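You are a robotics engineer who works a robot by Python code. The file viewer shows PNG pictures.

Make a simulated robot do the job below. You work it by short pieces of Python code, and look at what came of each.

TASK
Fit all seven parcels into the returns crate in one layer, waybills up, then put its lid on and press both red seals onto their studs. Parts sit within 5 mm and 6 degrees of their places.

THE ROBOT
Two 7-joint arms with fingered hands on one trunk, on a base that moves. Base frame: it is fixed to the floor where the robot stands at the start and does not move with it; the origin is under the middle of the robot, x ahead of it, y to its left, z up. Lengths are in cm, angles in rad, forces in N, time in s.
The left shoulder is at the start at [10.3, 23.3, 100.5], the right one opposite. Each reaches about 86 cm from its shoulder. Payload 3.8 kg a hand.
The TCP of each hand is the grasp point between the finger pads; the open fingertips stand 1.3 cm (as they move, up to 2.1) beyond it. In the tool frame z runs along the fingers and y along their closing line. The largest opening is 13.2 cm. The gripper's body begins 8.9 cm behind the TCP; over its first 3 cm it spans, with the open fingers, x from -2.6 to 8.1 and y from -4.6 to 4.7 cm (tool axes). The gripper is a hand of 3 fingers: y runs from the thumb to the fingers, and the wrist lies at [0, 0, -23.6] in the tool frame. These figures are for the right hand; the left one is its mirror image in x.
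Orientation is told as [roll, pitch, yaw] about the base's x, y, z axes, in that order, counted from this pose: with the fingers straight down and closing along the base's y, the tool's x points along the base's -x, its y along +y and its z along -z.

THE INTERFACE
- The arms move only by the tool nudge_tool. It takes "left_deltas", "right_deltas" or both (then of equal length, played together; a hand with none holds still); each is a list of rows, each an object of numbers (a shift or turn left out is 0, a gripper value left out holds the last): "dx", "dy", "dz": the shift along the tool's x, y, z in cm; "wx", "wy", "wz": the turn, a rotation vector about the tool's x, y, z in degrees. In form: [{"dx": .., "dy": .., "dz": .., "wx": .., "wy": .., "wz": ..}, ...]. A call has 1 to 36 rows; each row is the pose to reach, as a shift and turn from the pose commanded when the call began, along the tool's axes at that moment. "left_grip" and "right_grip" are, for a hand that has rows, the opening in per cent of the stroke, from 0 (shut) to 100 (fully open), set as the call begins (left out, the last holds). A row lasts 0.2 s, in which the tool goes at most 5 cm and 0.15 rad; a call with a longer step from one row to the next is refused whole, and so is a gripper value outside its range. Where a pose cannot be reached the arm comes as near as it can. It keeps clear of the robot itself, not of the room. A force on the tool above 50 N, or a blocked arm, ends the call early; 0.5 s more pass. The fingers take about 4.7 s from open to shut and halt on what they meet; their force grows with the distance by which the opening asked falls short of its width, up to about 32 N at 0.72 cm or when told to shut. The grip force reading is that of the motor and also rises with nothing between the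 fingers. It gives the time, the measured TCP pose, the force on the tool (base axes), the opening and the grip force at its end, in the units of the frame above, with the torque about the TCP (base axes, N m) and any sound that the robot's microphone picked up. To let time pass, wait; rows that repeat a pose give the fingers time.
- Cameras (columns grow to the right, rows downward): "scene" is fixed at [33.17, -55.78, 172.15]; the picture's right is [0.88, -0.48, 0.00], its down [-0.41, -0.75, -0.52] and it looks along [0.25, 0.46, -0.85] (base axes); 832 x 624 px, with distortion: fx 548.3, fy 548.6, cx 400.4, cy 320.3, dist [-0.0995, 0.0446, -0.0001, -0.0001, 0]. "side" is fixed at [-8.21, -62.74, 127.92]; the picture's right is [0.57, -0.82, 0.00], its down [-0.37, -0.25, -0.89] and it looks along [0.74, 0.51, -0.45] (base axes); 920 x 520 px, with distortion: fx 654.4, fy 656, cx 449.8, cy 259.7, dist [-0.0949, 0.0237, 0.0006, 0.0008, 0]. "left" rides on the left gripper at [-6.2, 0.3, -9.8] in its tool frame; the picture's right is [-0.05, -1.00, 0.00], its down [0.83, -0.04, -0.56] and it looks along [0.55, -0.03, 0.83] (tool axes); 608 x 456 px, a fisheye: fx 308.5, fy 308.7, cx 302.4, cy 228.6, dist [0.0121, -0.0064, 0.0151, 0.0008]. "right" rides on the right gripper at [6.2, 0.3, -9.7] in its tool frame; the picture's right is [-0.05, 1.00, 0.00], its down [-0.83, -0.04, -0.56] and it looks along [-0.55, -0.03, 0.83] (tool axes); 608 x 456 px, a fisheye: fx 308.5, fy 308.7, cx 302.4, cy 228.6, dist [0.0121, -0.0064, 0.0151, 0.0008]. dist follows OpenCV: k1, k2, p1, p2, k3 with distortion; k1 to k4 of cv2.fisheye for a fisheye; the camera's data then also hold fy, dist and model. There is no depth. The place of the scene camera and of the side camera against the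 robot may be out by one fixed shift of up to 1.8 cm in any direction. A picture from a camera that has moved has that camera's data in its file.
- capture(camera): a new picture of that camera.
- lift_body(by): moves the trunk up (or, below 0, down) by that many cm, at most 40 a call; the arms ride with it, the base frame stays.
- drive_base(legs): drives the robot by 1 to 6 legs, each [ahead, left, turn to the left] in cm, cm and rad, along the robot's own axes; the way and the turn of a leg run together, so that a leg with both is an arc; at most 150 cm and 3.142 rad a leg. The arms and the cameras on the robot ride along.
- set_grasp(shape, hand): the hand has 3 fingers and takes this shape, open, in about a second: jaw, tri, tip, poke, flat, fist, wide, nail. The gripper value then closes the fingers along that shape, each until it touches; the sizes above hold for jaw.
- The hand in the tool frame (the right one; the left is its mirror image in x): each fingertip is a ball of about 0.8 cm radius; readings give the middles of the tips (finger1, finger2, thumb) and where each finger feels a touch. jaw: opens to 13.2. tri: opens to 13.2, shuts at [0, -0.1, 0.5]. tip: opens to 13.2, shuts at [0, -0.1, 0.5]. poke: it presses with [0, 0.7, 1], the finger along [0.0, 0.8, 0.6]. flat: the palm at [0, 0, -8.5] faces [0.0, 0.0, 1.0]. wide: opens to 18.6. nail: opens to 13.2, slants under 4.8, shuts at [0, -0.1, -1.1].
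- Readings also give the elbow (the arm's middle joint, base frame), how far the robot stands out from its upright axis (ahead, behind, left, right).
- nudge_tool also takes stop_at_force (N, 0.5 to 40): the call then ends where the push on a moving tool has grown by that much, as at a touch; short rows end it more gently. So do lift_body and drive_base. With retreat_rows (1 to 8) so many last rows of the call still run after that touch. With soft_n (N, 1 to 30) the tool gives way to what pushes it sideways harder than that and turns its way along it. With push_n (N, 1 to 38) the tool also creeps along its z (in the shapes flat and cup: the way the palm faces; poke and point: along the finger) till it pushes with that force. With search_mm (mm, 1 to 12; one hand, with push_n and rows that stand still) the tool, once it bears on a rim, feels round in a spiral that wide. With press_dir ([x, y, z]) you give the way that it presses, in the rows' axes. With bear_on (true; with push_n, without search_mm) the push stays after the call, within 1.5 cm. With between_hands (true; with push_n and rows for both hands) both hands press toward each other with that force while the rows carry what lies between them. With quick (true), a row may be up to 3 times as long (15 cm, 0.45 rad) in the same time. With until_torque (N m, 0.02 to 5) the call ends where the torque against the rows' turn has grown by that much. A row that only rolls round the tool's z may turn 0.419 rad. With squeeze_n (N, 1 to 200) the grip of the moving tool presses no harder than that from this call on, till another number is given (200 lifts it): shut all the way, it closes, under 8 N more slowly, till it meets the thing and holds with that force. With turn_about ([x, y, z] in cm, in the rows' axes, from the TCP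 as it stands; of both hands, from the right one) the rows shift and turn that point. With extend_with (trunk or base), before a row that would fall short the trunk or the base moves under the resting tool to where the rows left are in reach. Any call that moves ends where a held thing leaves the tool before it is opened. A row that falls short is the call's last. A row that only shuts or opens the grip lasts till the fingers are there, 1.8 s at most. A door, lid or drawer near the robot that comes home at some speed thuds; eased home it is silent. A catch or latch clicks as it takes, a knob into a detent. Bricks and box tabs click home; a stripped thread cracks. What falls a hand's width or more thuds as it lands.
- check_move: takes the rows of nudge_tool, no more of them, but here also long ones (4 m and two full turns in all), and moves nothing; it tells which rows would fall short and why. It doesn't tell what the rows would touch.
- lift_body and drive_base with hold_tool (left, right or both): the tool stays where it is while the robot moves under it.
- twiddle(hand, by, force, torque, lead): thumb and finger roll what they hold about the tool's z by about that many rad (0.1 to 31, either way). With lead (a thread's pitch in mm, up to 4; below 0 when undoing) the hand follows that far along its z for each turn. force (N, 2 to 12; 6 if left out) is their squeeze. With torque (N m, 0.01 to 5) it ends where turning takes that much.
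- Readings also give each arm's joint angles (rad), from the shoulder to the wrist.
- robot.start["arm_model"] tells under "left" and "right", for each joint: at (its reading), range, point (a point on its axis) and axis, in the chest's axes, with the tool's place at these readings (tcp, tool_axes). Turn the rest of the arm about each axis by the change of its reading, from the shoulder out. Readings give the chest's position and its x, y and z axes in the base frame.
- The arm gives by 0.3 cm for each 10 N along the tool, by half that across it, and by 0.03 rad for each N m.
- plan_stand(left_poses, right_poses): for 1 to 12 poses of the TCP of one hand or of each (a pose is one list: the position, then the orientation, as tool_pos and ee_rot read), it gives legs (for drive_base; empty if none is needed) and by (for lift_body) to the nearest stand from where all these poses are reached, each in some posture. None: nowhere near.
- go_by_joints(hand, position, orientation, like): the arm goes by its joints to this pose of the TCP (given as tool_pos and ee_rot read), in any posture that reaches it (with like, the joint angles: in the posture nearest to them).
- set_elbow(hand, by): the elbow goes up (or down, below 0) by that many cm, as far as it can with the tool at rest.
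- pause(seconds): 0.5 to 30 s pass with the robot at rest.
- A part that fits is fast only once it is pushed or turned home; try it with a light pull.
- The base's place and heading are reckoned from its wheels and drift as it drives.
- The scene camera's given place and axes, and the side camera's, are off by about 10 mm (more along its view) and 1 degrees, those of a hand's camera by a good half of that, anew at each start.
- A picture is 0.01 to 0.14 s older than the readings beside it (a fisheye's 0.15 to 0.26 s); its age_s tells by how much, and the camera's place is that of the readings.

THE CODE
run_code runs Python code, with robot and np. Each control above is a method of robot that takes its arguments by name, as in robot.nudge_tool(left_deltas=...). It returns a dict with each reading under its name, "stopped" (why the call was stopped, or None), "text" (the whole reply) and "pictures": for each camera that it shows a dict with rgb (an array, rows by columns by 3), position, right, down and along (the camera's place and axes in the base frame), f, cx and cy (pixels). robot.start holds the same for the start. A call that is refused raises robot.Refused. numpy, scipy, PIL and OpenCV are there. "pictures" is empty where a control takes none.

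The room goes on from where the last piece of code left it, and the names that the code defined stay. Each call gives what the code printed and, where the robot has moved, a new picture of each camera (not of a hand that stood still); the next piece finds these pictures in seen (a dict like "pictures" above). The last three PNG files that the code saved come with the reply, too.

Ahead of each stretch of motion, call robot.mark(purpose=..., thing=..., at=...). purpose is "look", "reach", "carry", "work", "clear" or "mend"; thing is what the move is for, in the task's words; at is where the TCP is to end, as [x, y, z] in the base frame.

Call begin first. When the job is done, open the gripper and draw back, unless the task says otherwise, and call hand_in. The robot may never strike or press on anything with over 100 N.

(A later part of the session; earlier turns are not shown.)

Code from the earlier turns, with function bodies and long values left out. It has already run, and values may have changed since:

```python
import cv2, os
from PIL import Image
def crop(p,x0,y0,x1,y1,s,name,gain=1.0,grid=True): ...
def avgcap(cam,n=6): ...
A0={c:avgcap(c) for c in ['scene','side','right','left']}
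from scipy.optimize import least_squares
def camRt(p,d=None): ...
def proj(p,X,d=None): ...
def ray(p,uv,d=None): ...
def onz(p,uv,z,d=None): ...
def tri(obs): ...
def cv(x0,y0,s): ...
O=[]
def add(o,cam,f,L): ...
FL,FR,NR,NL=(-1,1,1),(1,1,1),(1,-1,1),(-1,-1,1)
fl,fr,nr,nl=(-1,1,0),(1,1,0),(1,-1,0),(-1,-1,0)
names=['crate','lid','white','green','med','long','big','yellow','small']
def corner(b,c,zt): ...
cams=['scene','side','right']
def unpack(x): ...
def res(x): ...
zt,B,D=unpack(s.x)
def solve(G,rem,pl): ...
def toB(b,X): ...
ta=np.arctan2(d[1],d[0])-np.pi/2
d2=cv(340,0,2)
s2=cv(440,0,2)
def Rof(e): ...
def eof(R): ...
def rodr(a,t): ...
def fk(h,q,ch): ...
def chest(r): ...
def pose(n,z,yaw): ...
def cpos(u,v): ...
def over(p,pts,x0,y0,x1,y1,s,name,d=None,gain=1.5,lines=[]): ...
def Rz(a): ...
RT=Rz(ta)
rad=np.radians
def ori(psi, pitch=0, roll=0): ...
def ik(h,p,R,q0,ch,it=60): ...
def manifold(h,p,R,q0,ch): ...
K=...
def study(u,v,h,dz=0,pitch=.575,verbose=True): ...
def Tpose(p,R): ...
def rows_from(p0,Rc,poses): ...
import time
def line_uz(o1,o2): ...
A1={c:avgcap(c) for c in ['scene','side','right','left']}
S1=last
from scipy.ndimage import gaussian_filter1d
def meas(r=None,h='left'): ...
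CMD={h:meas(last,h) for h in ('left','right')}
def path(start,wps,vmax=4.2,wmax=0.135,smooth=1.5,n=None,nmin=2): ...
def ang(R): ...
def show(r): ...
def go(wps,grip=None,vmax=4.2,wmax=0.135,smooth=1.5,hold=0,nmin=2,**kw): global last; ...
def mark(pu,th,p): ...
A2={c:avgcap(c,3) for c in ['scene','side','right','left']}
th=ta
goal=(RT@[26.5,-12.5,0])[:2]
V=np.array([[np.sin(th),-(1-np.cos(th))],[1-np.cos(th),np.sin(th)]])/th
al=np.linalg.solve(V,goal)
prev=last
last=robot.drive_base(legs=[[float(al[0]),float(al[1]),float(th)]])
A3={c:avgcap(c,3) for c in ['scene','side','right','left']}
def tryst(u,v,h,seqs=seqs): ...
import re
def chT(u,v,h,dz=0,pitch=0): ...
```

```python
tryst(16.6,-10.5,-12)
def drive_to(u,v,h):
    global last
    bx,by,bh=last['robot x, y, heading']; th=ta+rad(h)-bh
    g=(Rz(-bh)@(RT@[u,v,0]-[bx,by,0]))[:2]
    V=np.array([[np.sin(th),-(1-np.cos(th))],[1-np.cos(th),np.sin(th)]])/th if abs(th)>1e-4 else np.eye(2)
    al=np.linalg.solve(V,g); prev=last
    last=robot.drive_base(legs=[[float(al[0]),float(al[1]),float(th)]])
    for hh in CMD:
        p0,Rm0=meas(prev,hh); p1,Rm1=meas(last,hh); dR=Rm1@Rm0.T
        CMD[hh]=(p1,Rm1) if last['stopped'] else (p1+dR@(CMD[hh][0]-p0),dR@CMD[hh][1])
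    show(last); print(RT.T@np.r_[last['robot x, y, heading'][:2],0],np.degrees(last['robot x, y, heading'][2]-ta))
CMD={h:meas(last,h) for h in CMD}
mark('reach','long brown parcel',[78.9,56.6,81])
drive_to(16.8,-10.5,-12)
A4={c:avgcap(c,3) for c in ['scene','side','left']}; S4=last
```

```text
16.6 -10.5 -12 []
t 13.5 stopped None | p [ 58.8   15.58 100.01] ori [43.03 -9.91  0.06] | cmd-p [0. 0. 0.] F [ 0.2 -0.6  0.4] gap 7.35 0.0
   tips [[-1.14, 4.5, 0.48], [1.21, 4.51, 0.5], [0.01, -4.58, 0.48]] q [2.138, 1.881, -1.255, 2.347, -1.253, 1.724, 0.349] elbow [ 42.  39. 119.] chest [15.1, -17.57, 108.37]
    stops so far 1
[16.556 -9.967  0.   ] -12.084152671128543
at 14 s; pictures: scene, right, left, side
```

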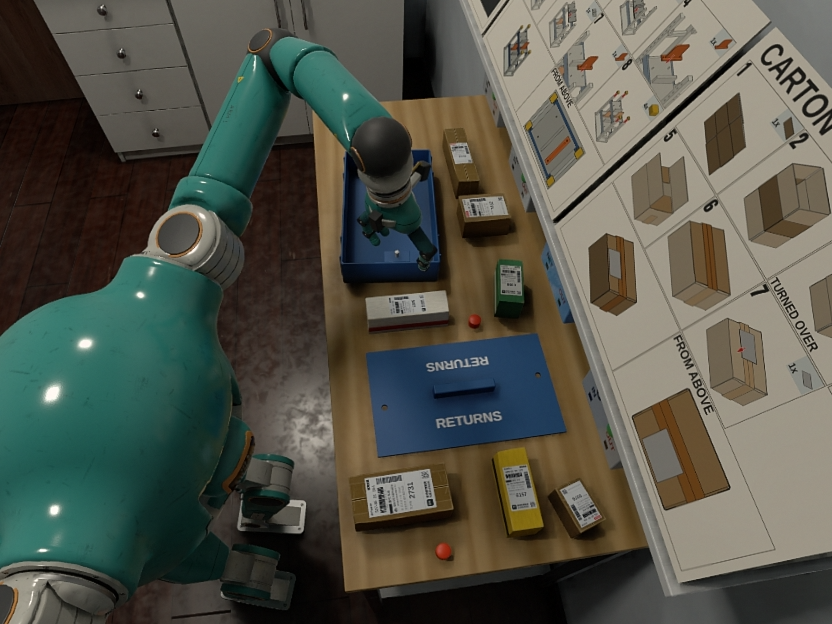

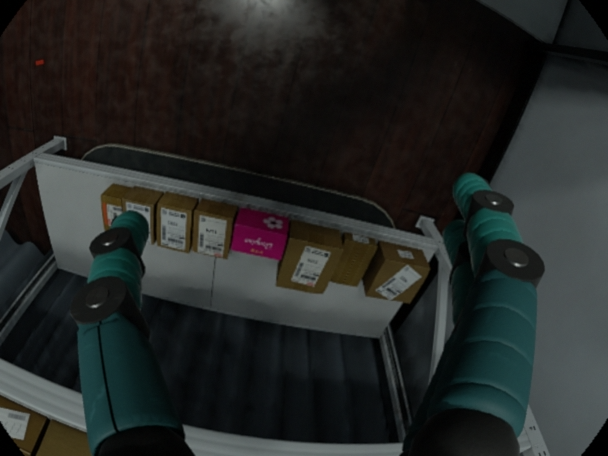

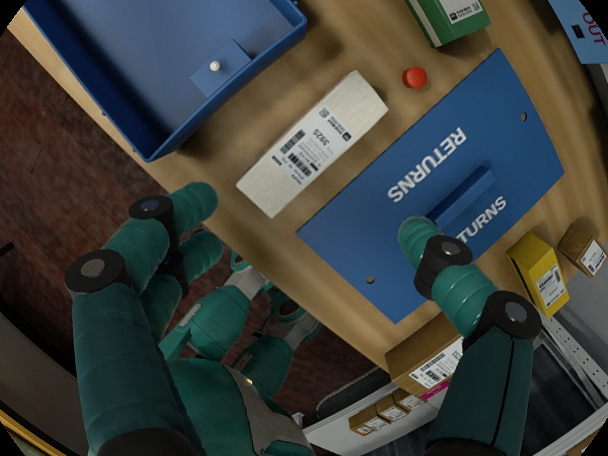

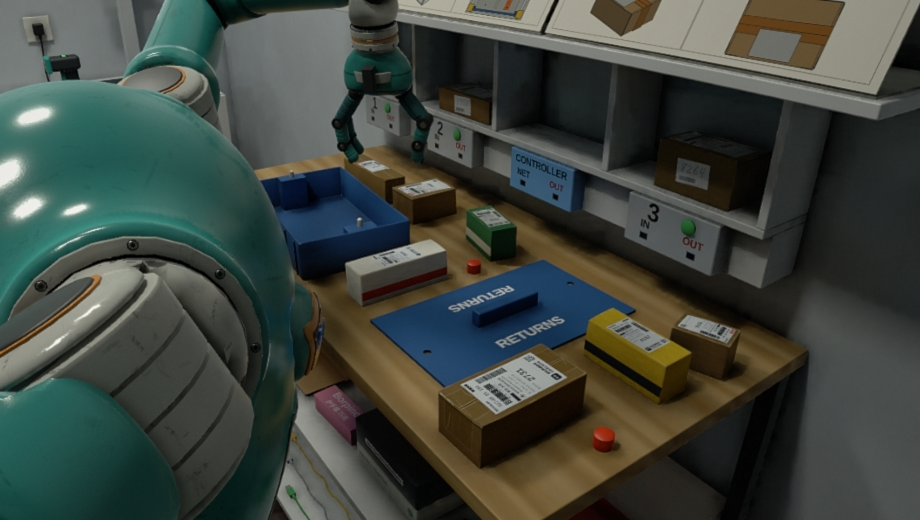

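```python
r=go([([67,51,93],ori(88,-22,8))],grip=53)
A5={c:avgcap(c,3) for c in ['scene','side','left']}; S5=last
```

```text
t 16.1 stopped None | p [67.24 51.04 93.03] ori [ 87.95 -21.94   8.25] | cmd-p [-0.24 -0.04 -0.03] F [ 0.  -0.1 -0.8] gap 6.89 0.1
   tips [[-1.22, 4.29, 0.52], [1.2, 4.28, 0.5], [0.04, -4.4, 0.41]] q [1.892, 2.175, -1.637, 1.662, -1.681, 1.311, 0.098] elbow [ 34.  42. 118.] chest [15.01, -17.58, 108.39]
    left joints allow a turn about the tool's z of [2.967, -2.793]
    stops so far 1
at 16 s; pictures: scene, left, side
```

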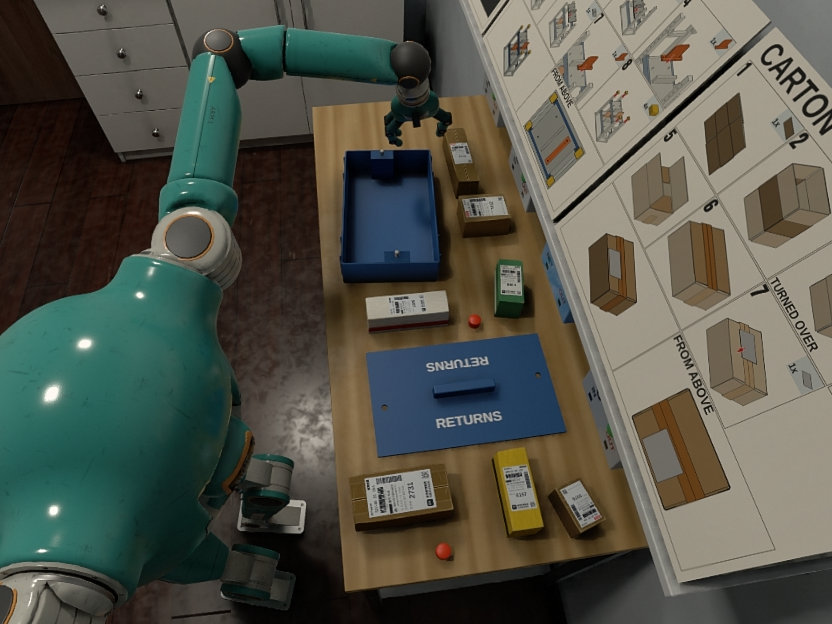

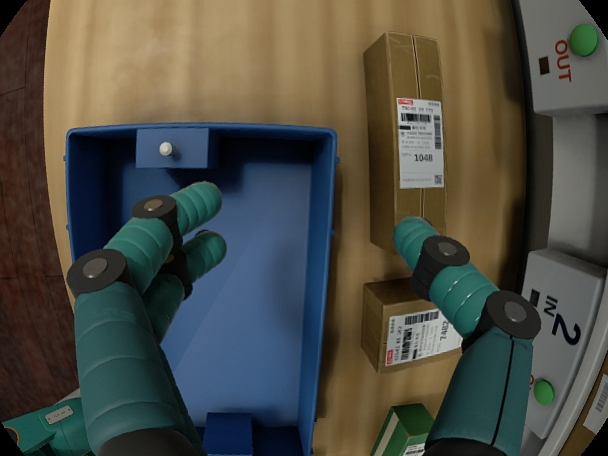

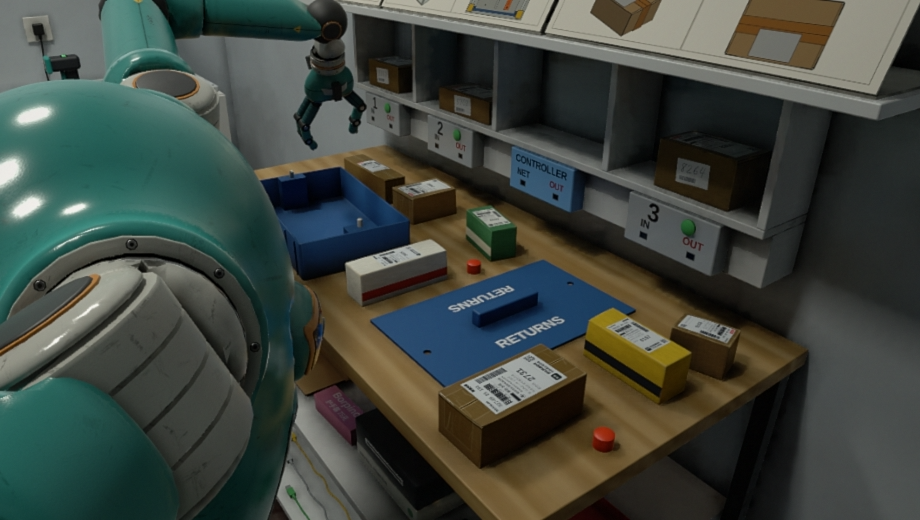

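```python
from scipy.ndimage import map_coordinates
def toT(p):
    q=dict(p)
    for k in ('position','right','down','along'): q[k]=RT.T@np.array(p[k],float)
    return q
PAR={'zt':np.array([zt])}
for n in names:
    b=B[n]; PAR[n+'.0']=np.r_[(RT.T@np.r_[b[:2],0])[:2],b[2]-ta]; PAR[n+'.d']=b[3:].copy()
PAR['crate.w']=np.array([0.3,0.3,5.0,13.35,1.32]) # wall, floor, block width, block face, block offset
for c in cams: PAR['cam.'+c]=D[c].copy()
PAR['cam.left']=np.zeros(6); PAR['st.0']=np.zeros(3); PAR['st.1']=np.zeros(3)
PRI={'cam.scene':(0,[1.5,1.5,2,.015,.015,.015]),'cam.side':(0,[1.5,1.5,2,.015,.015,.015]),'cam.left':(0,[.3,.3,.5,.008,.008,.008]),'cam.right':(0,[.3,.3,.5,.008,.008,.008]),'st.0':(0,[1,1,.02]),'st.1':(0,[1,1,.02]),'crate.w':(PAR['crate.w'].copy(),[.1,.1,.2,.2,.1])}
VIEWS={}
def robmask(im,cam):
    f=cv2.GaussianBlur(im,(0,0),1).astype(float); R,G,Bl=f[...,0],f[...,1],f[...,2]
    m=((G>R*1.35+3)&(Bl>G*0.8)&(Bl<G*1.17)&(G>15)).astype(np.uint8)
    m=cv2.morphologyEx(m,cv2.MORPH_OPEN,np.ones((3,3),np.uint8))
    k,dl=(55,13) if cam in('left','right') else (13,5)
    el=lambda k:cv2.getStructuringElement(cv2.MORPH_ELLIPSE,(k,k))
    grey=((f.max(2)-f.min(2)<9)&(f.max(2)<75)).astype(np.uint8)&cv2.dilate(m,el(k))
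    grey=cv2.morphologyEx(grey,cv2.MORPH_OPEN,el(7 if k>20 else 3))
    return cv2.dilate(cv2.morphologyEx(m|grey,cv2.MORPH_CLOSE,el(k//2)),el(dl))>0
def addview(name,pic,cam,state,stand=None,tool=None):
    VIEWS[name]=dict(p=toT(pic),cam=cam,state=dict(state),stand=stand,mask=robmask(pic['rgb'],cam),im=(pic['rgb'].astype(np.float32)),tool=tool)
    VIEWS[name]['R0'],VIEWS[name]['t0']=camRt(VIEWS[name]['p'])
    if cam in('left','right'): PAR['n.'+name]=np.zeros(6); PRI['n.'+name]=(0,[.05]*3+[.0012]*3)
def vcam(name):
    V=VIEWS[name]; d=PAR['cam.'+V['cam']]+PAR.get('n.'+name,0)
    t=V['t0']+V['R0']@d[:3]; R=V['R0']@cv2.Rodrigues(d[3:6])[0]
    if V['stand'] is not None:
        s=PAR['st.%d'%V['stand']]; Q=Rz(s[2]); t=Q@t+[s[0],s[1],0]; R=Q@R
    return R,t
def vproj(name,X):
    R,t=vcam(name); p=VIEWS[name]['p']; Y=(np.atleast_2d(X)-t)@R; k=p['dist']
    if p['model']=='fisheye':
        r=np.hypot(Y[:,0],Y[:,1])+1e-12; th=np.arctan2(r,Y[:,2]); t2=th*th
        td=th*(1+t2*(k[0]+t2*(k[1]+t2*(k[2]+t2*k[3])))); x=Y[:,0]/r*td; y=Y[:,1]/r*td
    else:
        a=Y[:,0]/Y[:,2]; b=Y[:,1]/Y[:,2]; r2=a*a+b*b; f=1+k[0]*r2+k[1]*r2**2
        x=a*f+2*k[2]*a*b+k[3]*(r2+2*a*a); y=b*f+k[2]*(r2+2*b*b)+2*k[3]*a*b
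    return np.stack([p['f']*x+p['cx'],p['fy']*y+p['cy']],1)
def vpic(name):
    R,t=vcam(name); q=dict(VIEWS[name]['p']); q.update(position=t,right=R[:,0],down=R[:,1],along=R[:,2]); return q
def opose(key):
    s=PAR[key]
    if len(s)==3: return Rz(s[2]),np.array([s[0],s[1],PAR['zt'][0]+(PAR['crate.w'][1] if '.c' in key else 0)])
    return cv2.Rodrigues(np.array([s[4],s[5],0.]))[0]@Rz(s[2]),np.array([s[0],s[1],s[3]])
def bedges(lo,hi):
    E=[]; L=np.array([lo,hi],float)
    for ax in range(3):
        o=[i for i in range(3) if i!=ax]
        for i in (0,1):
            for j in (0,1):
                a=np.zeros(3); a[o[0]]=L[i,o[0]]; a[o[1]]=L[j,o[1]]; b=a.copy(); a[ax]=L[0,ax]; b[ax]=L[1,ax]; E.append((a,b))
    return np.array(E)
UE=bedges([0,0,0],[1,1,1])
def be(lo,hi): lo=np.array(lo,float); return lo+UE*(np.array(hi)-lo)
PAR['handle']=np.array([11.1,1.6,2.6]); PRI['handle']=(PAR['handle'].copy(),[.3,.2,.3])
def geom(n):
    U,V,H=PAR[n+'.d']; lo=[-U/2,-V/2,0]; hi=[U/2,V/2,H]
    if n=='crate':
        w,f,bw,bf,bo=PAR['crate.w']; u=U/2-w; v=V/2-w
        b1=([-bo-bw/2,bf,f],[-bo+bw/2,v,H]); b2=([bo-bw/2,-v,f],[bo+bw/2,-bf,H])
        return np.r_[be(lo,hi),be([-u,-v,f],[u,v,H]),be(*b1),be(*b2)],[(lo,[-u,V/2,H]),([u,-V/2,0],hi),(lo,[U/2,-v,H]),([-U/2,v,0],hi),(lo,[U/2,V/2,f]),b1,b2]
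    if n=='lid':
        a,b,c=PAR['handle']; h=([-a/2,-b/2,H],[a/2,b/2,c]); return np.r_[be(lo,hi),be(*h)],[(lo,hi),h]
    return be(lo,hi),[(lo,hi)]
def wedges(key):
    R,t=opose(key); return geom(key.split('.')[0])[0]@R.T+t
def visible(name,X):
    _,c=vcam(name); ok=np.ones(len(X),bool)
    for n,key in VIEWS[name]['state'].items():
        R,t=opose(key); o=(c-t)@R; d=(X-t)@R-o; d[np.abs(d)<1e-9]=1e-9
        for lo,hi in geom(n)[1]:
            a=(np.array(lo)+.02-o)/d; b=(np.array(hi)-.02-o)/d
            t0=np.minimum(a,b).max(1); t1=np.maximum(a,b).min(1); ok&=~((t0<t1)&(t0<1)&(t1>0))
    return ok
def samples(name,objs=None,step=4):
    V=VIEWS[name]; H,W=V['mask'].shape; out=[]
    for n,key in V['state'].items():
        if objs and n not in objs: continue
        E=wedges(key); ei=[];tt=[]
        uv=vproj(name,E.reshape(-1,3)).reshape(-1,2,2)
        for i in range(len(E)):
            l=np.linalg.norm(uv[i,1]-uv[i,0])
            if l<8: continue
            m=int(min(40,max(2,l/step))); mg=max(2.5/l,0.04); ei+=[i]*m; tt+=list(np.linspace(mg,1-mg,m))
        if not ei: continue
        ei=np.array(ei); tt=np.array(tt); X=E[ei,0]+(E[ei,1]-E[ei,0])*tt[:,None]
        u=vproj(name,X); tg=vproj(name,X+(E[ei,1]-E[ei,0])*1e-3)-u; tg/=np.linalg.norm(tg,axis=1)[:,None]+1e-12
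        ok=(u[:,0]>5)&(u[:,0]<W-6)&(u[:,1]>5)&(u[:,1]<H-6)&visible(name,X)
        if V['cam'] in('left','right'): ok&=np.hypot(u[:,0]-302,u[:,1]-228)<345
        ok[ok]&=~V['mask'][u[ok,1].round().astype(int),u[ok,0].round().astype(int)]
        if ok.any(): out.append(dict(key=key,ei=ei[ok],tt=tt[ok],u=u[ok],tg=tg[ok]))
    return out
def measure(name,rng,objs=None):
    V=VIEWS[name]; out=[]
    for S in samples(name,objs):
        u,tg=S['u'],S['tg']; nn=np.c_[-tg[:,1],tg[:,0]]; s=np.arange(-rng-1.5,rng+1.51,0.25)
        P=u[:,None,None,:]+nn[:,None,None,:]*s[None,:,None,None]+tg[:,None,None,:]*np.array([-2,-1,0,1,2.])[None,None,:,None]
        pr=np.stack([map_coordinates(V['im'][...,c],[P[...,1],P[...,0]],order=1,mode='nearest').mean(2) for c in range(3)],-1)
        g=np.linalg.norm(gaussian_filter1d(pr,2.0,axis=1,order=1),axis=2)*4
        pk=np.zeros_like(g,bool); pk[:,1:-1]=(g[:,1:-1]>=g[:,:-2])&(g[:,1:-1]>g[:,2:]); pk&=np.abs(s)[None]<=rng
        sc=np.where(pk,np.sqrt(g)*np.exp(-.5*(s/(rng*.7))**2),0); j=sc.argmax(1).clip(1,len(s)-2); i=np.arange(len(j))
        a,b,c=g[i,j-1],g[i,j],g[i,j+1]; off=s[j]+.25*np.clip(.5*(a-c)/(a-2*b+c-1e-9),-1,1)
        ok=(sc[i,j]>0)&(b>5)
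        if ok.any(): out.append(dict(key=S['key'],ei=S['ei'][ok],tt=S['tt'][ok],m=(u+nn*off[:,None])[ok],n=nn[ok],w=np.minimum(1,b[ok]/15)))
    V['obs']=out
def vres(name):
    V=VIEWS[name]; r=[]
    for o in V.get('obs',[]):
        E=wedges(o['key']); X=E[o['ei'],0]+(E[o['ei'],1]-E[o['ei'],0])*o['tt'][:,None]
        r.append(((vproj(name,X)-o['m'])*o['n']).sum(1))
    return np.concatenate(r) if r else np.zeros(0)
EXTRA=[]
def fit(views,keys,rngs,objs=None,quiet=False,extra=()):
    idx=[(k,i) for k in keys for i in range(len(PAR[k]))]
    def dep(v,k):
        V=VIEWS[v]
        if k.startswith('n.'): return k=='n.'+v
        if k.startswith('cam.'): return k=='cam.'+V['cam']
        if k.startswith('st.'): return V['stand'] is not None
        if k in('zt','handle','crate.w'): return True
        if k.endswith('.d'): return any(o['key'].split('.')[0]==k[:-2] for o in V['obs'])
        return any(o['key']==k for o in V['obs'])
    for rng in rngs:
        for v in views: measure(v,rng if VIEWS[v]['cam']=='left' else max(1.5,rng/2.5),objs)
        blocks=[]
        for v in views:
            r0=vres(v)
            if not len(r0): continue
            J=np.zeros((len(r0),len(idx)))
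            for c,(k,i) in enumerate(idx):
                if dep(v,k): PAR[k][i]+=1e-5; J[:,c]=(vres(v)-r0)/1e-5; PAR[k][i]-=1e-5
            blocks.append((r0,J,np.concatenate([o['w'] for o in VIEWS[v]['obs']])*(1 if VIEWS[v]['cam'] in('scene','side') else .7)))
        r=np.concatenate([b[0] for b in blocks]); J=np.concatenate([b[1] for b in blocks]); w0=np.concatenate([b[2] for b in blocks])
        pw=np.array([1/np.broadcast_to(PRI[k][1],PAR[k].shape)[i]**2 if k in PRI else 0 for k,i in idx]); pr=np.array([(PAR[k]-PRI[k][0])[i] if k in PRI else 0 for k,i in idx])
        Hx=np.zeros((len(idx),)*2); gx=np.zeros(len(idx))
        for f in extra:
            r0=f(); Jx=np.zeros((len(r0),len(idx)))
            for c,(k,i) in enumerate(idx): PAR[k][i]+=1e-5; Jx[:,c]=(f()-r0)/1e-5; PAR[k][i]-=1e-5
            Hx+=Jx.T@Jx; gx+=Jx.T@r0
        dx=np.zeros(len(idx))
        for sc in np.geomspace(max(rng/2,.5),max(rng/8,.45),8):
            w=w0**2/(1+((r+J@dx)/sc)**2); Hs=(J*w[:,None]).T@J+np.diag(pw+.05)+Hx
            dx=-np.linalg.solve(Hs,(J*w[:,None]).T@r+pw*pr+gx)
        for c,(k,i) in enumerate(idx): PAR[k][i]+=dx[c]
    sd=np.sqrt(np.diag(np.linalg.inv(Hs)))
    if not quiet:
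        print({v:(len(vres(v)),round(float(np.median(np.abs(vres(v)))),2)) for v in views if len(vres(v))})
        for k in keys:
            if not k.startswith('n.'): print(k,PAR[k].round(4 if 'cam' in k else 3),'+-',np.array([sd[c] for c,(kk,i) in enumerate(idx) if kk==k]).round(3))
def draw(name,fn,box=None,s=2,gain=1.4,pts=[]):
    V=VIEWS[name]; H,W=V['mask'].shape; x0,y0,x1,y1=box or (0,0,W,H)
    crop(V['p'],x0,y0,x1,y1,s,fn,gain); c=np.array(Image.open(fn))
    f=lambda uv:(int(round((uv[0]-x0+.5)*s*16-8)),int(round((uv[1]-y0+.5)*s*16-8)))
    for S in samples(name):
        for uv in S['u']: cv2.circle(c,f(uv),18,(255,0,255),-1,cv2.LINE_AA,4)
    if len(pts):
        for uv in vproj(name,np.array(pts)): cv2.circle(c,f(uv),24,(255,255,0),-1,cv2.LINE_AA,4)
    Image.fromarray(c).save(fn)
ST={n:n+'.0' for n in names}
addview('scene0',A0['scene'],'scene',ST); addview('side0',A1['side'],'side',ST)
addview('r0',A0['right'],'right',ST,0); addview('r1',A1['right'],'right',ST,0)
addview('l0',A0['left'],'left',ST,0); addview('l1',A1['left'],'left',ST,0); addview('l2',A2['left'],'left',ST,0); addview('l3',A3['left'],'left',ST,1)
addview('l4',A4['left'],'left',ST,tool=S4); addview('l5',A5['left'],'left',ST,tool=S5)
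def tips(r): p,R=meas(r); return np.array(r['left_fingertips'])@R.T+p
draw('l4','a.png',pts=tips(S4)); draw('l5','b.png',pts=tips(S5)); draw('l1','c.png',pts=tips(S1))
```

```text
at 16 s; pictures: a.png, b.png, c.png
```

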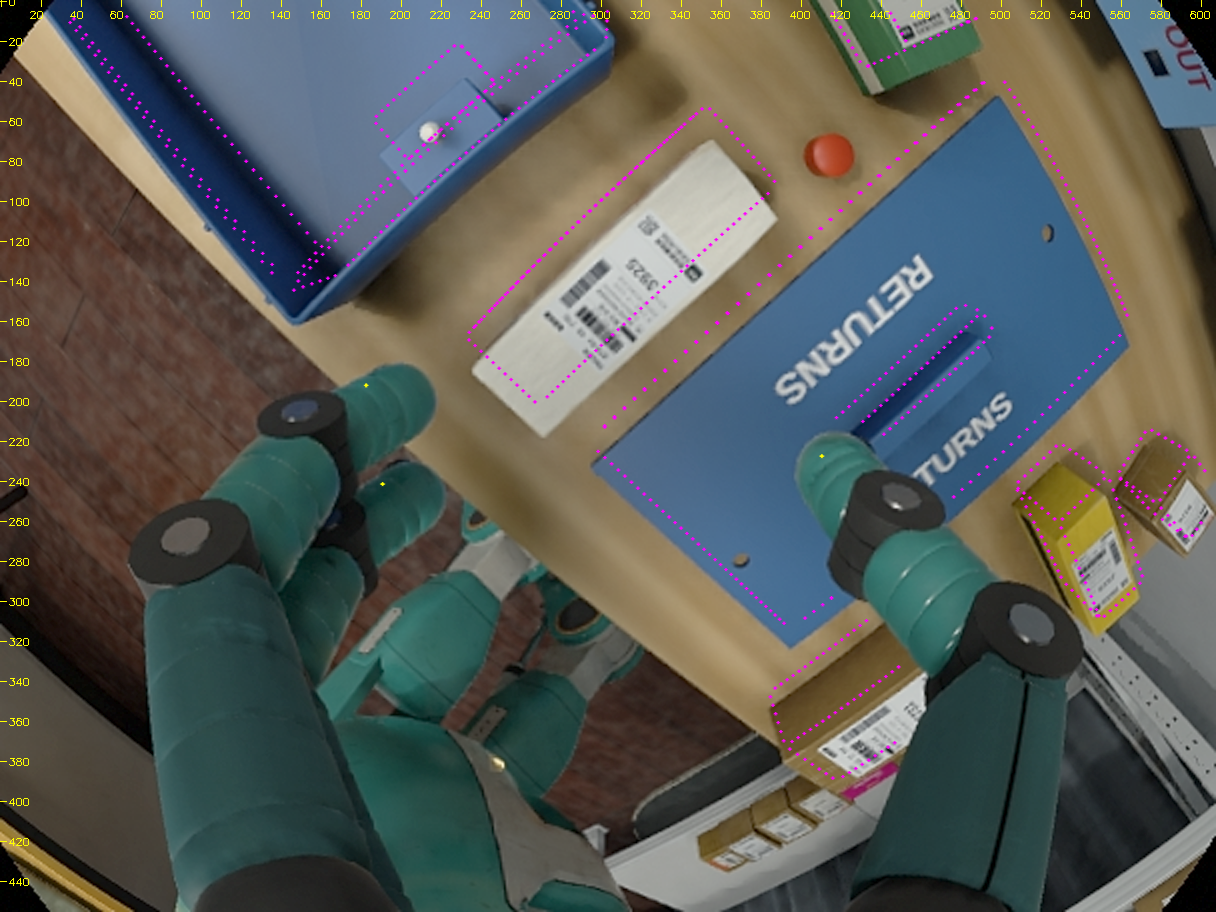

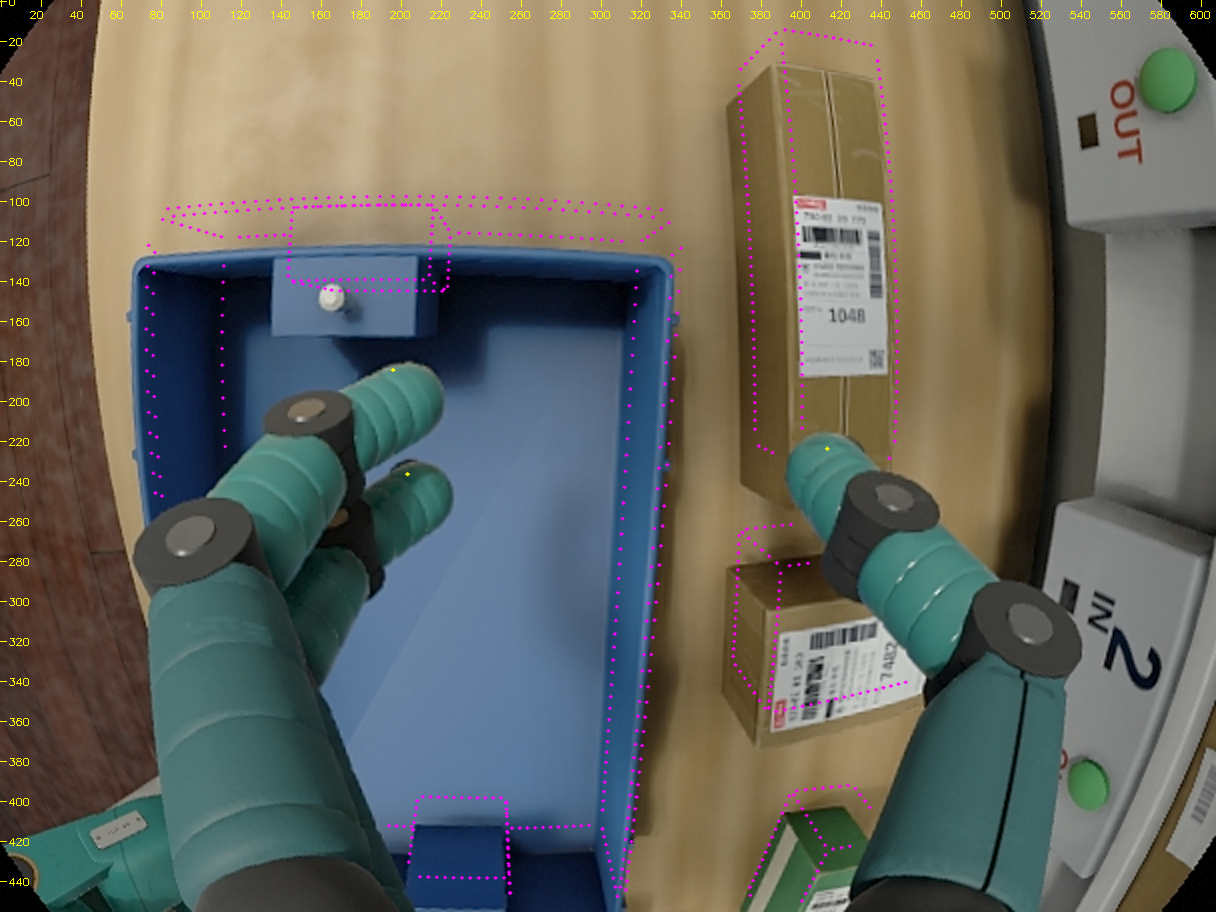

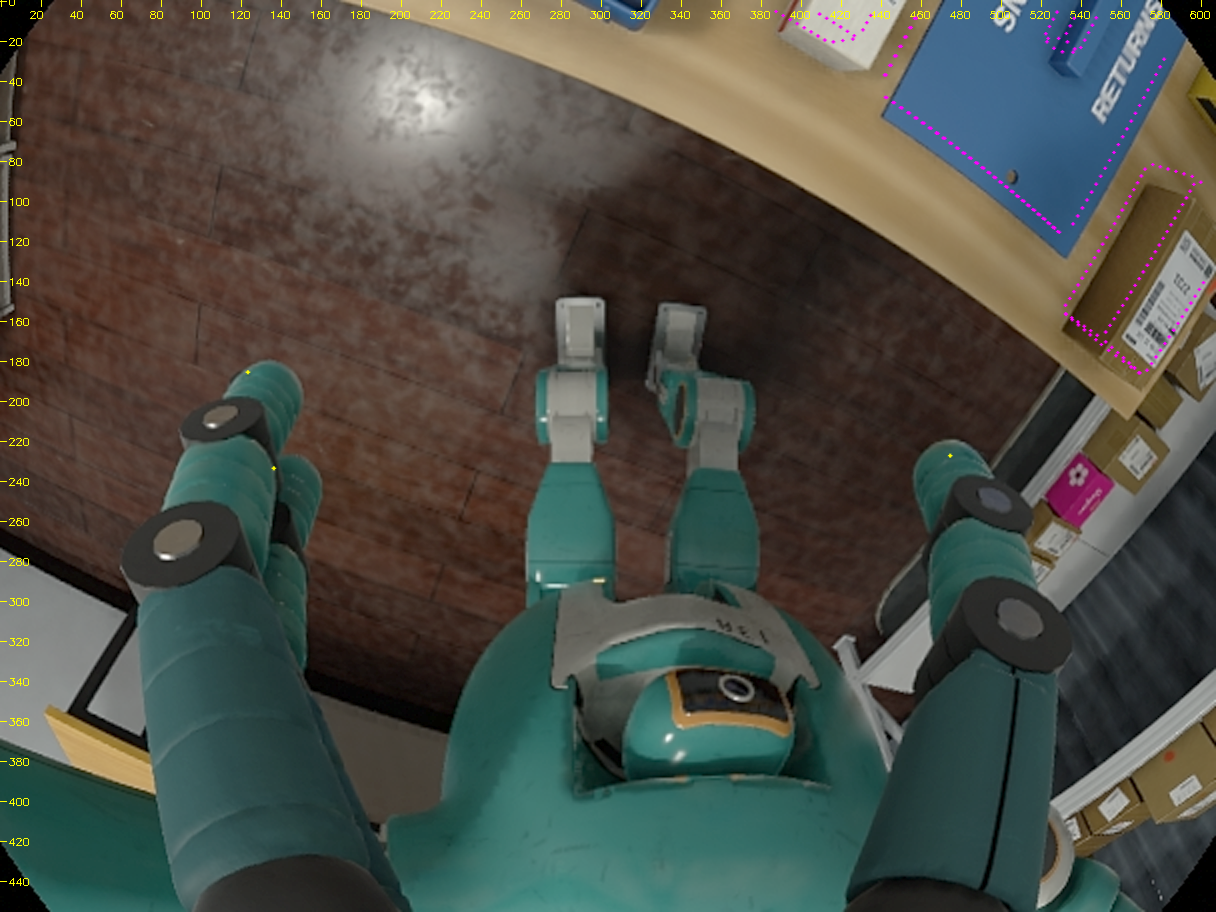

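```python
h2=cv(0,0,2); h1=cv(0,0,1)
PO=[({'scene':'scene0','side':'side0','right':'r0'}[cam],o+'.0',c,uv) for o,cam,c,uv in O]
def addp(v,f,L):
    for o,c,xy in L: PO.append((v,o+'.0',c,f(*xy)))
addp('l4',h2,[('crate',NL,(294,328)),('white',FL,(472,370)),('white',FR,(713,139)),('white',NR,(778,217)),('white',NL,(542,437)),('lid',FL,(591,464)),('lid',FR,(998,96)),('lid',NR,(1130,345)),('lid',NL,(791,648))])
addp('l5',h2,[('crate',FL,(132,259)),('crate',FR,(676,260)),('long',FL,(774,64)),('long',FR,(873,77)),('long',fl,(726,106)),('med',FL,(767,609)),('med',NL,(760,746)),('med',fl,(725,567))])
addp('l1',h2,[('lid',FL,(882,116)),('lid',NL,(1065,257)),('big',fl,(1063,329)),('white',NL,(871,68)),('white',fl,(780,33))])
addp('l3',h1,[('crate',NL,(330,221)),('crate',NR,(508,165)),('lid',FL,(393,299)),('lid',NL,(419,380)),('lid',FR,(578,209))])
addp('l2',h1,[('crate',nl,(513,254)),('crate',fl,(528,19))])
addp('l0',cv(290,0,4),[('lid',FL,(736,258)),('lid',NL,(1122,600))])
TP=[('l4',tips(S4),[(399,401),(410,497),(833,470)]),('l5',tips(S5),[(406,401),(418,498),(825,471)]),('l1',tips(S1)[[0,2]],[(267,396),(949,475)])]
def wcorner(key,c):
    R,t=opose(key); U,V,H=PAR[key.split('.')[0]+'.d']; return t+R@[c[0]*U/2,c[1]*V/2,c[2]*H]
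def tipres():
    r=[]
    for v,X,uv in TP:
        sv=VIEWS[v]['stand']; VIEWS[v]['stand']=None; nv=PAR['n.'+v]; PAR['n.'+v]=np.zeros(6)
        r+=list((vproj(v,X)-[h2(*a) for a in uv]).ravel()/2.); VIEWS[v]['stand']=sv; PAR['n.'+v]=nv
    return np.array(r)
def solve_keys(keys,f,**kw):
    n=np.cumsum([0]+[len(PAR[k]) for k in keys])
    def g(x):
        for i,k in enumerate(keys): PAR[k]=x[n[i]:n[i+1]].copy()
        return np.concatenate([f()]+[(PAR[k]-PRI[k][0])/PRI[k][1] for k in keys if k in PRI])
    s=least_squares(g,np.concatenate([PAR[k] for k in keys]),**kw); g(s.x); return s
keys0=['zt']+[n+'.0' for n in names]+[n+'.d' for n in names]+['cam.scene','cam.side','cam.right','cam.left','st.0','st.1']
PRI['lid.d']=(np.array([33.6,20.3,.25]),[1,1,.1])
s=solve_keys(keys0,lambda:np.r_[np.concatenate([(vproj(v,wcorner(k,c))[0]-uv)/.7 for v,k,c,uv in PO]),tipres()],loss='soft_l1',max_nfev=30)
for k in keys0: print(k,PAR[k])
print(tipres()*2)
allv=list(VIEWS); t0=time.time()
fit(allv,keys0+['crate.w','handle']+[k for k in PAR if k.startswith('n.')],[4,3,2,2],extra=[tipres]); print(time.time()-t0,tipres()*2)
draw('l4','a.png',pts=tips(S4)); draw('l5','b.png',pts=tips(S5)); draw('scene0','c.png',(320,110,540,350),5)
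```

```text
zt [78.041]
crate.0 [59.661 41.055 -0.092]
lid.0 [68.4   -0.548  0.01 ]
white.0 [60.337 15.935  0.004]
green.0 [80.848 18.94  -0.203]
med.0 [79.865 38.66   0.009]
long.0 [77.828 55.41   0.014]
big.0 [ 54.721 -18.571   0.027]
yellow.0 [ 73.279 -20.129   0.007]
small.0 [ 82.403 -23.755   0.307]
crate.d [19.174 31.898  6.409]
lid.d [33.137 20.085  0.158]
white.d [15.161  4.66   5.171]
green.d [4.722 9.905 5.507]
med.d [10.011  7.286  5.019]
long.d [ 4.594 17.781  5.186]
big.d [15.092  7.31   5.502]
yellow.d [ 4.665 12.531  5.429]
small.d [4.567 7.234 4.817]
cam.scene [ 0.127  1.261  3.047  0.002  0.005 -0.012]
cam.side [ 0.929  0.178  0.007 -0.003  0.01   0.003]
cam.right [ 0.043 -0.052 -0.874  0.005  0.006  0.005]
cam.left [-0.31  -0.342 -0.46   0.006  0.002  0.001]
st.0 [0.299 0.071 0.002]
st.1 [0.325 0.054 0.002]
[-5.74   3.668 -3.929  2.811 -3.033  2.774  3.929 -3.754  4.272 -2.465  3.578 -1.343  1.238 -1.021  0.491 -0.633]
{'scene0': (1067, 0.24), 'side0': (1067, 0.19), 'r0': (658, 0.23), 'r1': (629, 0.22), 'l0': (197, 0.3), 'l1': (270, 0.23), 'l2': (425, 0.31), 'l3': (718, 0.21), 'l4': (838, 0.24), 'l5': (629, 0.28)}
zt [77.957] +- [0.1]
crate.0 [59.682 40.999 -0.093] +- [0.053 0.051 0.002]
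lid.0 [68.418 -0.518  0.012] +- [0.089 0.089 0.002]
white.0 [60.324 15.942 -0.   ] +- [0.065 0.061 0.003]
green.0 [80.805 18.984 -0.208] +- [0.08  0.078 0.005]
med.0 [79.744 38.559 -0.003] +- [0.08  0.071 0.006]
long.0 [77.804 55.38   0.008] +- [0.084 0.084 0.003]
big.0 [ 54.79  -18.459   0.032] +- [0.117 0.117 0.003]
yellow.0 [ 73.278 -20.019  -0.   ] +- [0.12  0.129 0.004]
small.0 [ 82.348 -23.683   0.301] +- [0.135 0.144 0.008]
crate.d [19.185 32.201  6.48 ] +- [0.046 0.062 0.03 ]
lid.d [33.194 20.05   0.428] +- [0.083 0.05  0.021]
white.d [15.158  4.827  5.286] +- [0.052 0.025 0.028]
green.d [ 4.759 10.055  5.596] +- [0.048 0.051 0.037]
med.d [9.809 7.453 5.16 ] +- [0.085 0.053 0.041]
long.d [ 4.743 17.808  5.221] +- [0.047 0.084 0.05 ]
big.d [15.247  7.466  5.556] +- [0.056 0.033 0.033]
yellow.d [ 4.8   12.59   5.582] +- [0.036 0.054 0.035]
small.d [4.735 7.378 5.043] +- [0.059 0.05  0.043]
cam.scene [ 0.076  0.979  3.168 -0.     0.006 -0.013] +- [0.251 0.183 0.224 0.002 0.002 0.002]
cam.side [ 0.84   0.203  0.171 -0.003  0.011 -0.001] +- [0.212 0.13  0.244 0.001 0.002 0.001]
cam.right [ 0.163 -0.141 -0.651  0.004  0.007 -0.005] +- [0.139 0.145 0.116 0.002 0.002 0.002]
cam.left [-0.338 -0.281 -0.486  0.01   0.004  0.001] +- [0.038 0.032 0.073 0.001 0.001 0.002]
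st.0 [ 0.228  0.388 -0.004] +- [0.093 0.122 0.002]
st.1 [0.196 0.24  0.001] +- [0.096 0.123 0.002]
crate.w [ 0.282  0.307  4.991 13.148  1.344] +- [0.011 0.04  0.032 0.03  0.019]
handle [10.896  1.574  2.69 ] +- [0.083 0.04  0.037]
2.303210973739624 [-5.458  3.484 -3.82   2.716 -3.281  2.682  4.206 -3.907  4.381 -2.547  3.317 -1.422  1.537 -1.214  0.06  -0.707]
at 16 s; pictures: a.png, b.png, c.png
```

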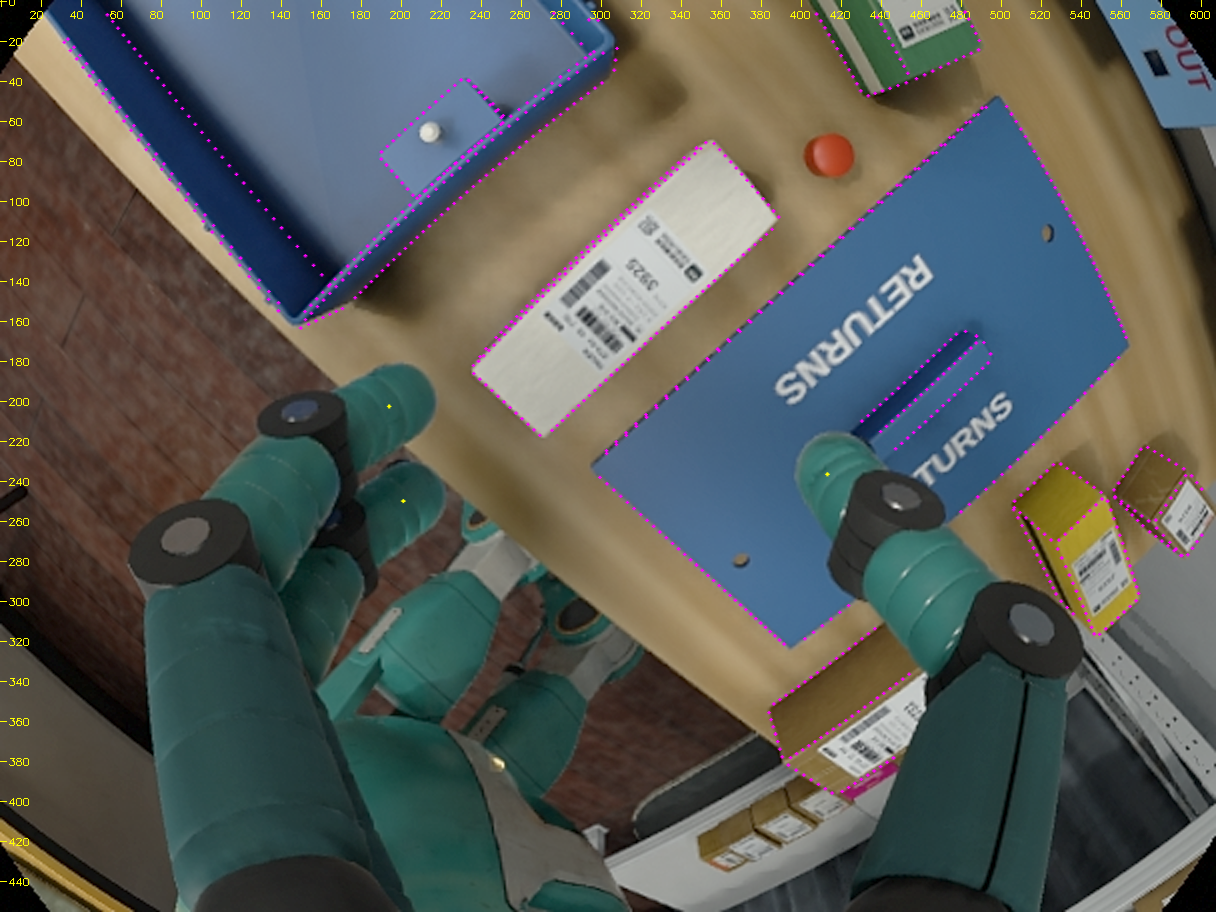

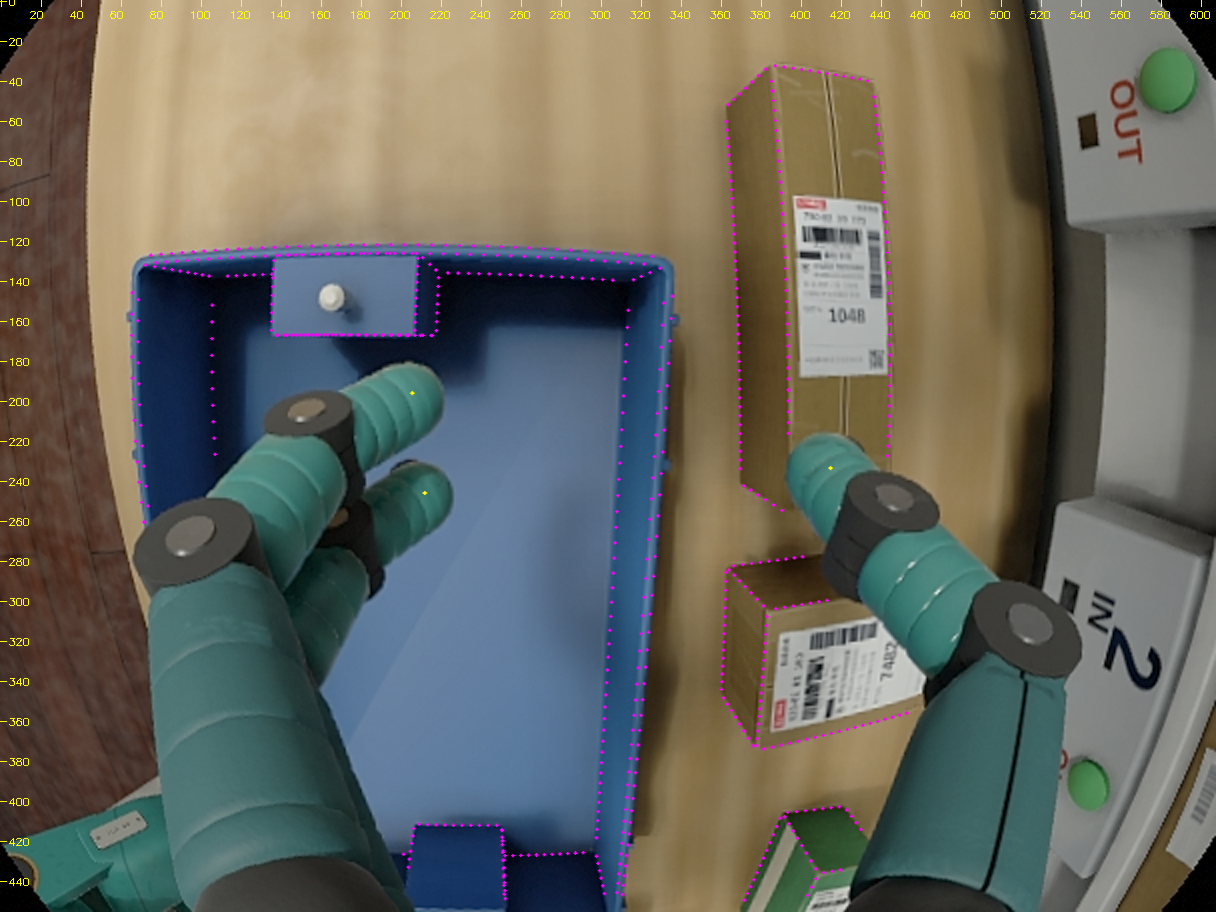

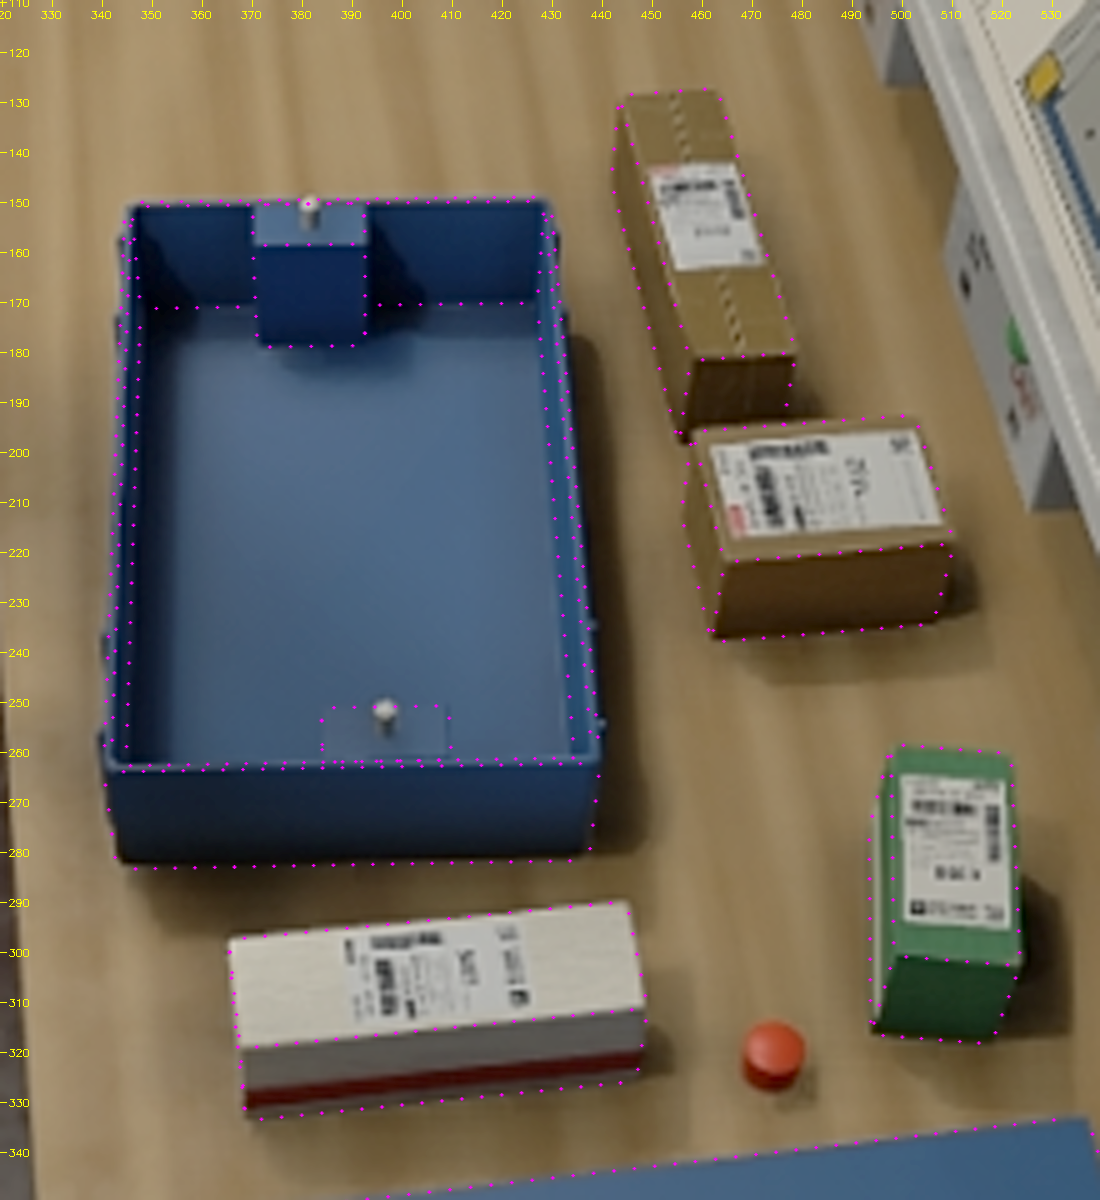

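```python
for n,(a,b) in {'white':(6,2),'green':(2,4),'med':(4,3),'long':(2,7),'big':(6,3),'yellow':(2,5),'small':(2,3)}.items():
    PRI[n+'.d']=(np.array([a*2.6-.4,b*2.6-.4,PAR[n+'.d'][2]]),[.02,.02,.3])
PRI['crate.d']=(np.array([19.2,32.2,6.45]),[.05,.05,.3]); PRI['lid.d']=(np.array([33.2,20.1,.4]),[.2,.2,.1])
_tipres=tipres
def tipres(): return _tipres()*0.6
def fitall(rngs=[2,2],quiet=False):
    fit(list(VIEWS),list(PAR),rngs,extra=[tipres]+EXTRA,quiet=quiet)
fitall()
def vtri(*ob): return tri([(vpic(v),uv,None) for v,uv in ob])
for nm,a,b in [('board corner top',(462,1186),(1080,210)),('box3 bl',(286,760),(569,471)),('box3 br',(343,937),(745,551)),('ctrl br',(248,645),(463,424)),('box2 br',(175,424),(264,336))]:
    print(nm,*vtri(('scene0',s2(*a)),('side0',d2(*b))))
print('button2',*vtri(('l5',h2(1089,784)),('side0',d2(234,269))))
print('beam',onz(vpic('side0'),[d2(840,574)],87.6))
def clear(ps):
    # least clearance of wrist, hand body and camera boxes to the shelf (u,z section)
    def dist(X,u0,z0,z1): return np.hypot(max(u0-X[0],0),max(z0-X[2],X[2]-z1,0))
    best={}
    for p,R in ps:
        for nm,c,rr in (('wrist',[0,0,-23.6],3.9),('neck',[0,0,-17],3.8),('body',[0,2,-10.5],3),('body',[0,-2,-10.5],3),('cam',[-8.3,1.2,-11.4],2.2),('box',[4.5,0,-11.5],2.5),('knuckle',[0,-7,-3.5],1.3),('knuckle',[1.2,7,-3.5],1.3),('knuckle',[-1.2,7,-3.5],1.3)):
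            X=p+R@np.array(c); d=min(dist(X,76.6,113.4,200),dist(X,86.0,87.4,96),dist(X,89.3,87.4,115))-rr
            best[nm]=round(min(best.get(nm,99),float(d)),1)
    return best
def chk(wps,**kw):
    ps=path(CMD['left'],wps,**kw); print(len(ps),clear(ps),robot.check_move(left_deltas=rows_from(*CMD['left'],ps))['text'].split('\n')[0])
def tcp_for(c,R): return np.array(c,float)-R@np.array([0,-0.05,0.48])
x,y,a=PAR['long.0']; zt=PAR['zt'][0]
Rg=ori(90+np.degrees(a),-22,0); pg=tcp_for([x,y,zt+PAR['long.d'][2]-1.8],Rg)
Rp=ori(90+np.degrees(a),-22,6); pp=pg+[0,0,4.4]
w=[(pp+[-2,-.5,1.5],ori(90,-22,10)),(pp,Rp)]
chk(w+[(pg,Rg)]); print(pg)
```

```text
{'scene0': (1068, 0.24), 'side0': (1062, 0.22), 'r0': (658, 0.24), 'r1': (634, 0.24), 'l0': (197, 0.31), 'l1': (268, 0.25), 'l2': (425, 0.33), 'l3': (716, 0.22), 'l4': (842, 0.23), 'l5': (633, 0.27)}
zt [77.948] +- [0.112]
crate.0 [59.669 40.992 -0.093] +- [0.061 0.059 0.002]
crate.d [19.185 32.194  6.485] +- [0.026 0.034 0.026]
lid.0 [68.4   -0.515  0.012] +- [0.094 0.073 0.002]
lid.d [33.184 20.046  0.444] +- [0.046 0.031 0.021]
white.0 [60.32 15.94  0.  ] +- [0.072 0.062 0.003]
white.d [15.195  4.808  5.294] +- [0.018 0.015 0.027]
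green.0 [80.808 18.984 -0.208] +- [0.074 0.084 0.006]
green.d [ 4.797 10.005  5.592] +- [0.018 0.018 0.034]
med.0 [79.82  38.553 -0.001] +- [0.068 0.082 0.006]
med.d [9.998 7.403 5.156] +- [0.019 0.019 0.038]
long.0 [77.814 55.374  0.008] +- [0.078 0.087 0.003]
long.d [ 4.796 17.8    5.21 ] +- [0.018 0.019 0.044]
big.0 [ 54.765 -18.455   0.031] +- [0.124 0.079 0.003]
big.d [15.205  7.416  5.571] +- [0.018 0.017 0.031]
yellow.0 [ 73.257 -20.003  -0.001] +- [0.125 0.091 0.004]
yellow.d [ 4.8   12.598  5.592] +- [0.017 0.018 0.032]
small.0 [ 82.355 -23.653   0.303] +- [0.134 0.103 0.008]
small.d [4.796 7.396 5.039] +- [0.019 0.018 0.041]
crate.w [ 0.283  0.315  4.99  13.143  1.344] +- [0.011 0.039 0.031 0.023 0.019]
cam.scene [ 0.045  0.959  3.206 -0.     0.006 -0.013] +- [0.253 0.178 0.144 0.001 0.002 0.002]
cam.side [ 0.777  0.211  0.192 -0.003  0.011 -0.001] +- [0.218 0.141 0.137 0.001 0.002 0.001]
cam.right [ 0.145 -0.18  -0.642  0.003  0.007 -0.005] +- [0.132 0.158 0.114 0.002 0.002 0.002]
cam.left [-0.348 -0.276 -0.479  0.01   0.004  0.001] +- [0.053 0.048 0.105 0.001 0.001 0.002]
st.0 [ 0.226  0.376 -0.004] +- [0.081 0.124 0.002]
st.1 [0.198 0.244 0.001] +- [0.093 0.123 0.002]
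handle [10.9    1.572  2.703] +- [0.08  0.04  0.037]
board corner top [ 76.727 -38.573 115.538] [0.09, 0.09]
box3 bl [86.703 -5.08  87.932] [0.02, 0.02]
box3 br [ 86.929 -20.107  87.842] [0.11, 0.11]
ctrl br [86.678  6.09  87.82 ] [0.1, 0.1]
box2 br [86.575 32.328 87.7  ] [0.06, 0.06]
button2 [85.937 36.537 93.271] [0.03, 0.03]
beam [[ 89.915 -25.455  87.6  ]]
7 {'wrist': 2.3, 'neck': 4.5, 'body': 3.2, 'cam': 7.3, 'box': 5.7, 'knuckle': 0.4} every row is in reach
[77.766 55.194 81.803]
at 16 s; pictures: scene, side
```

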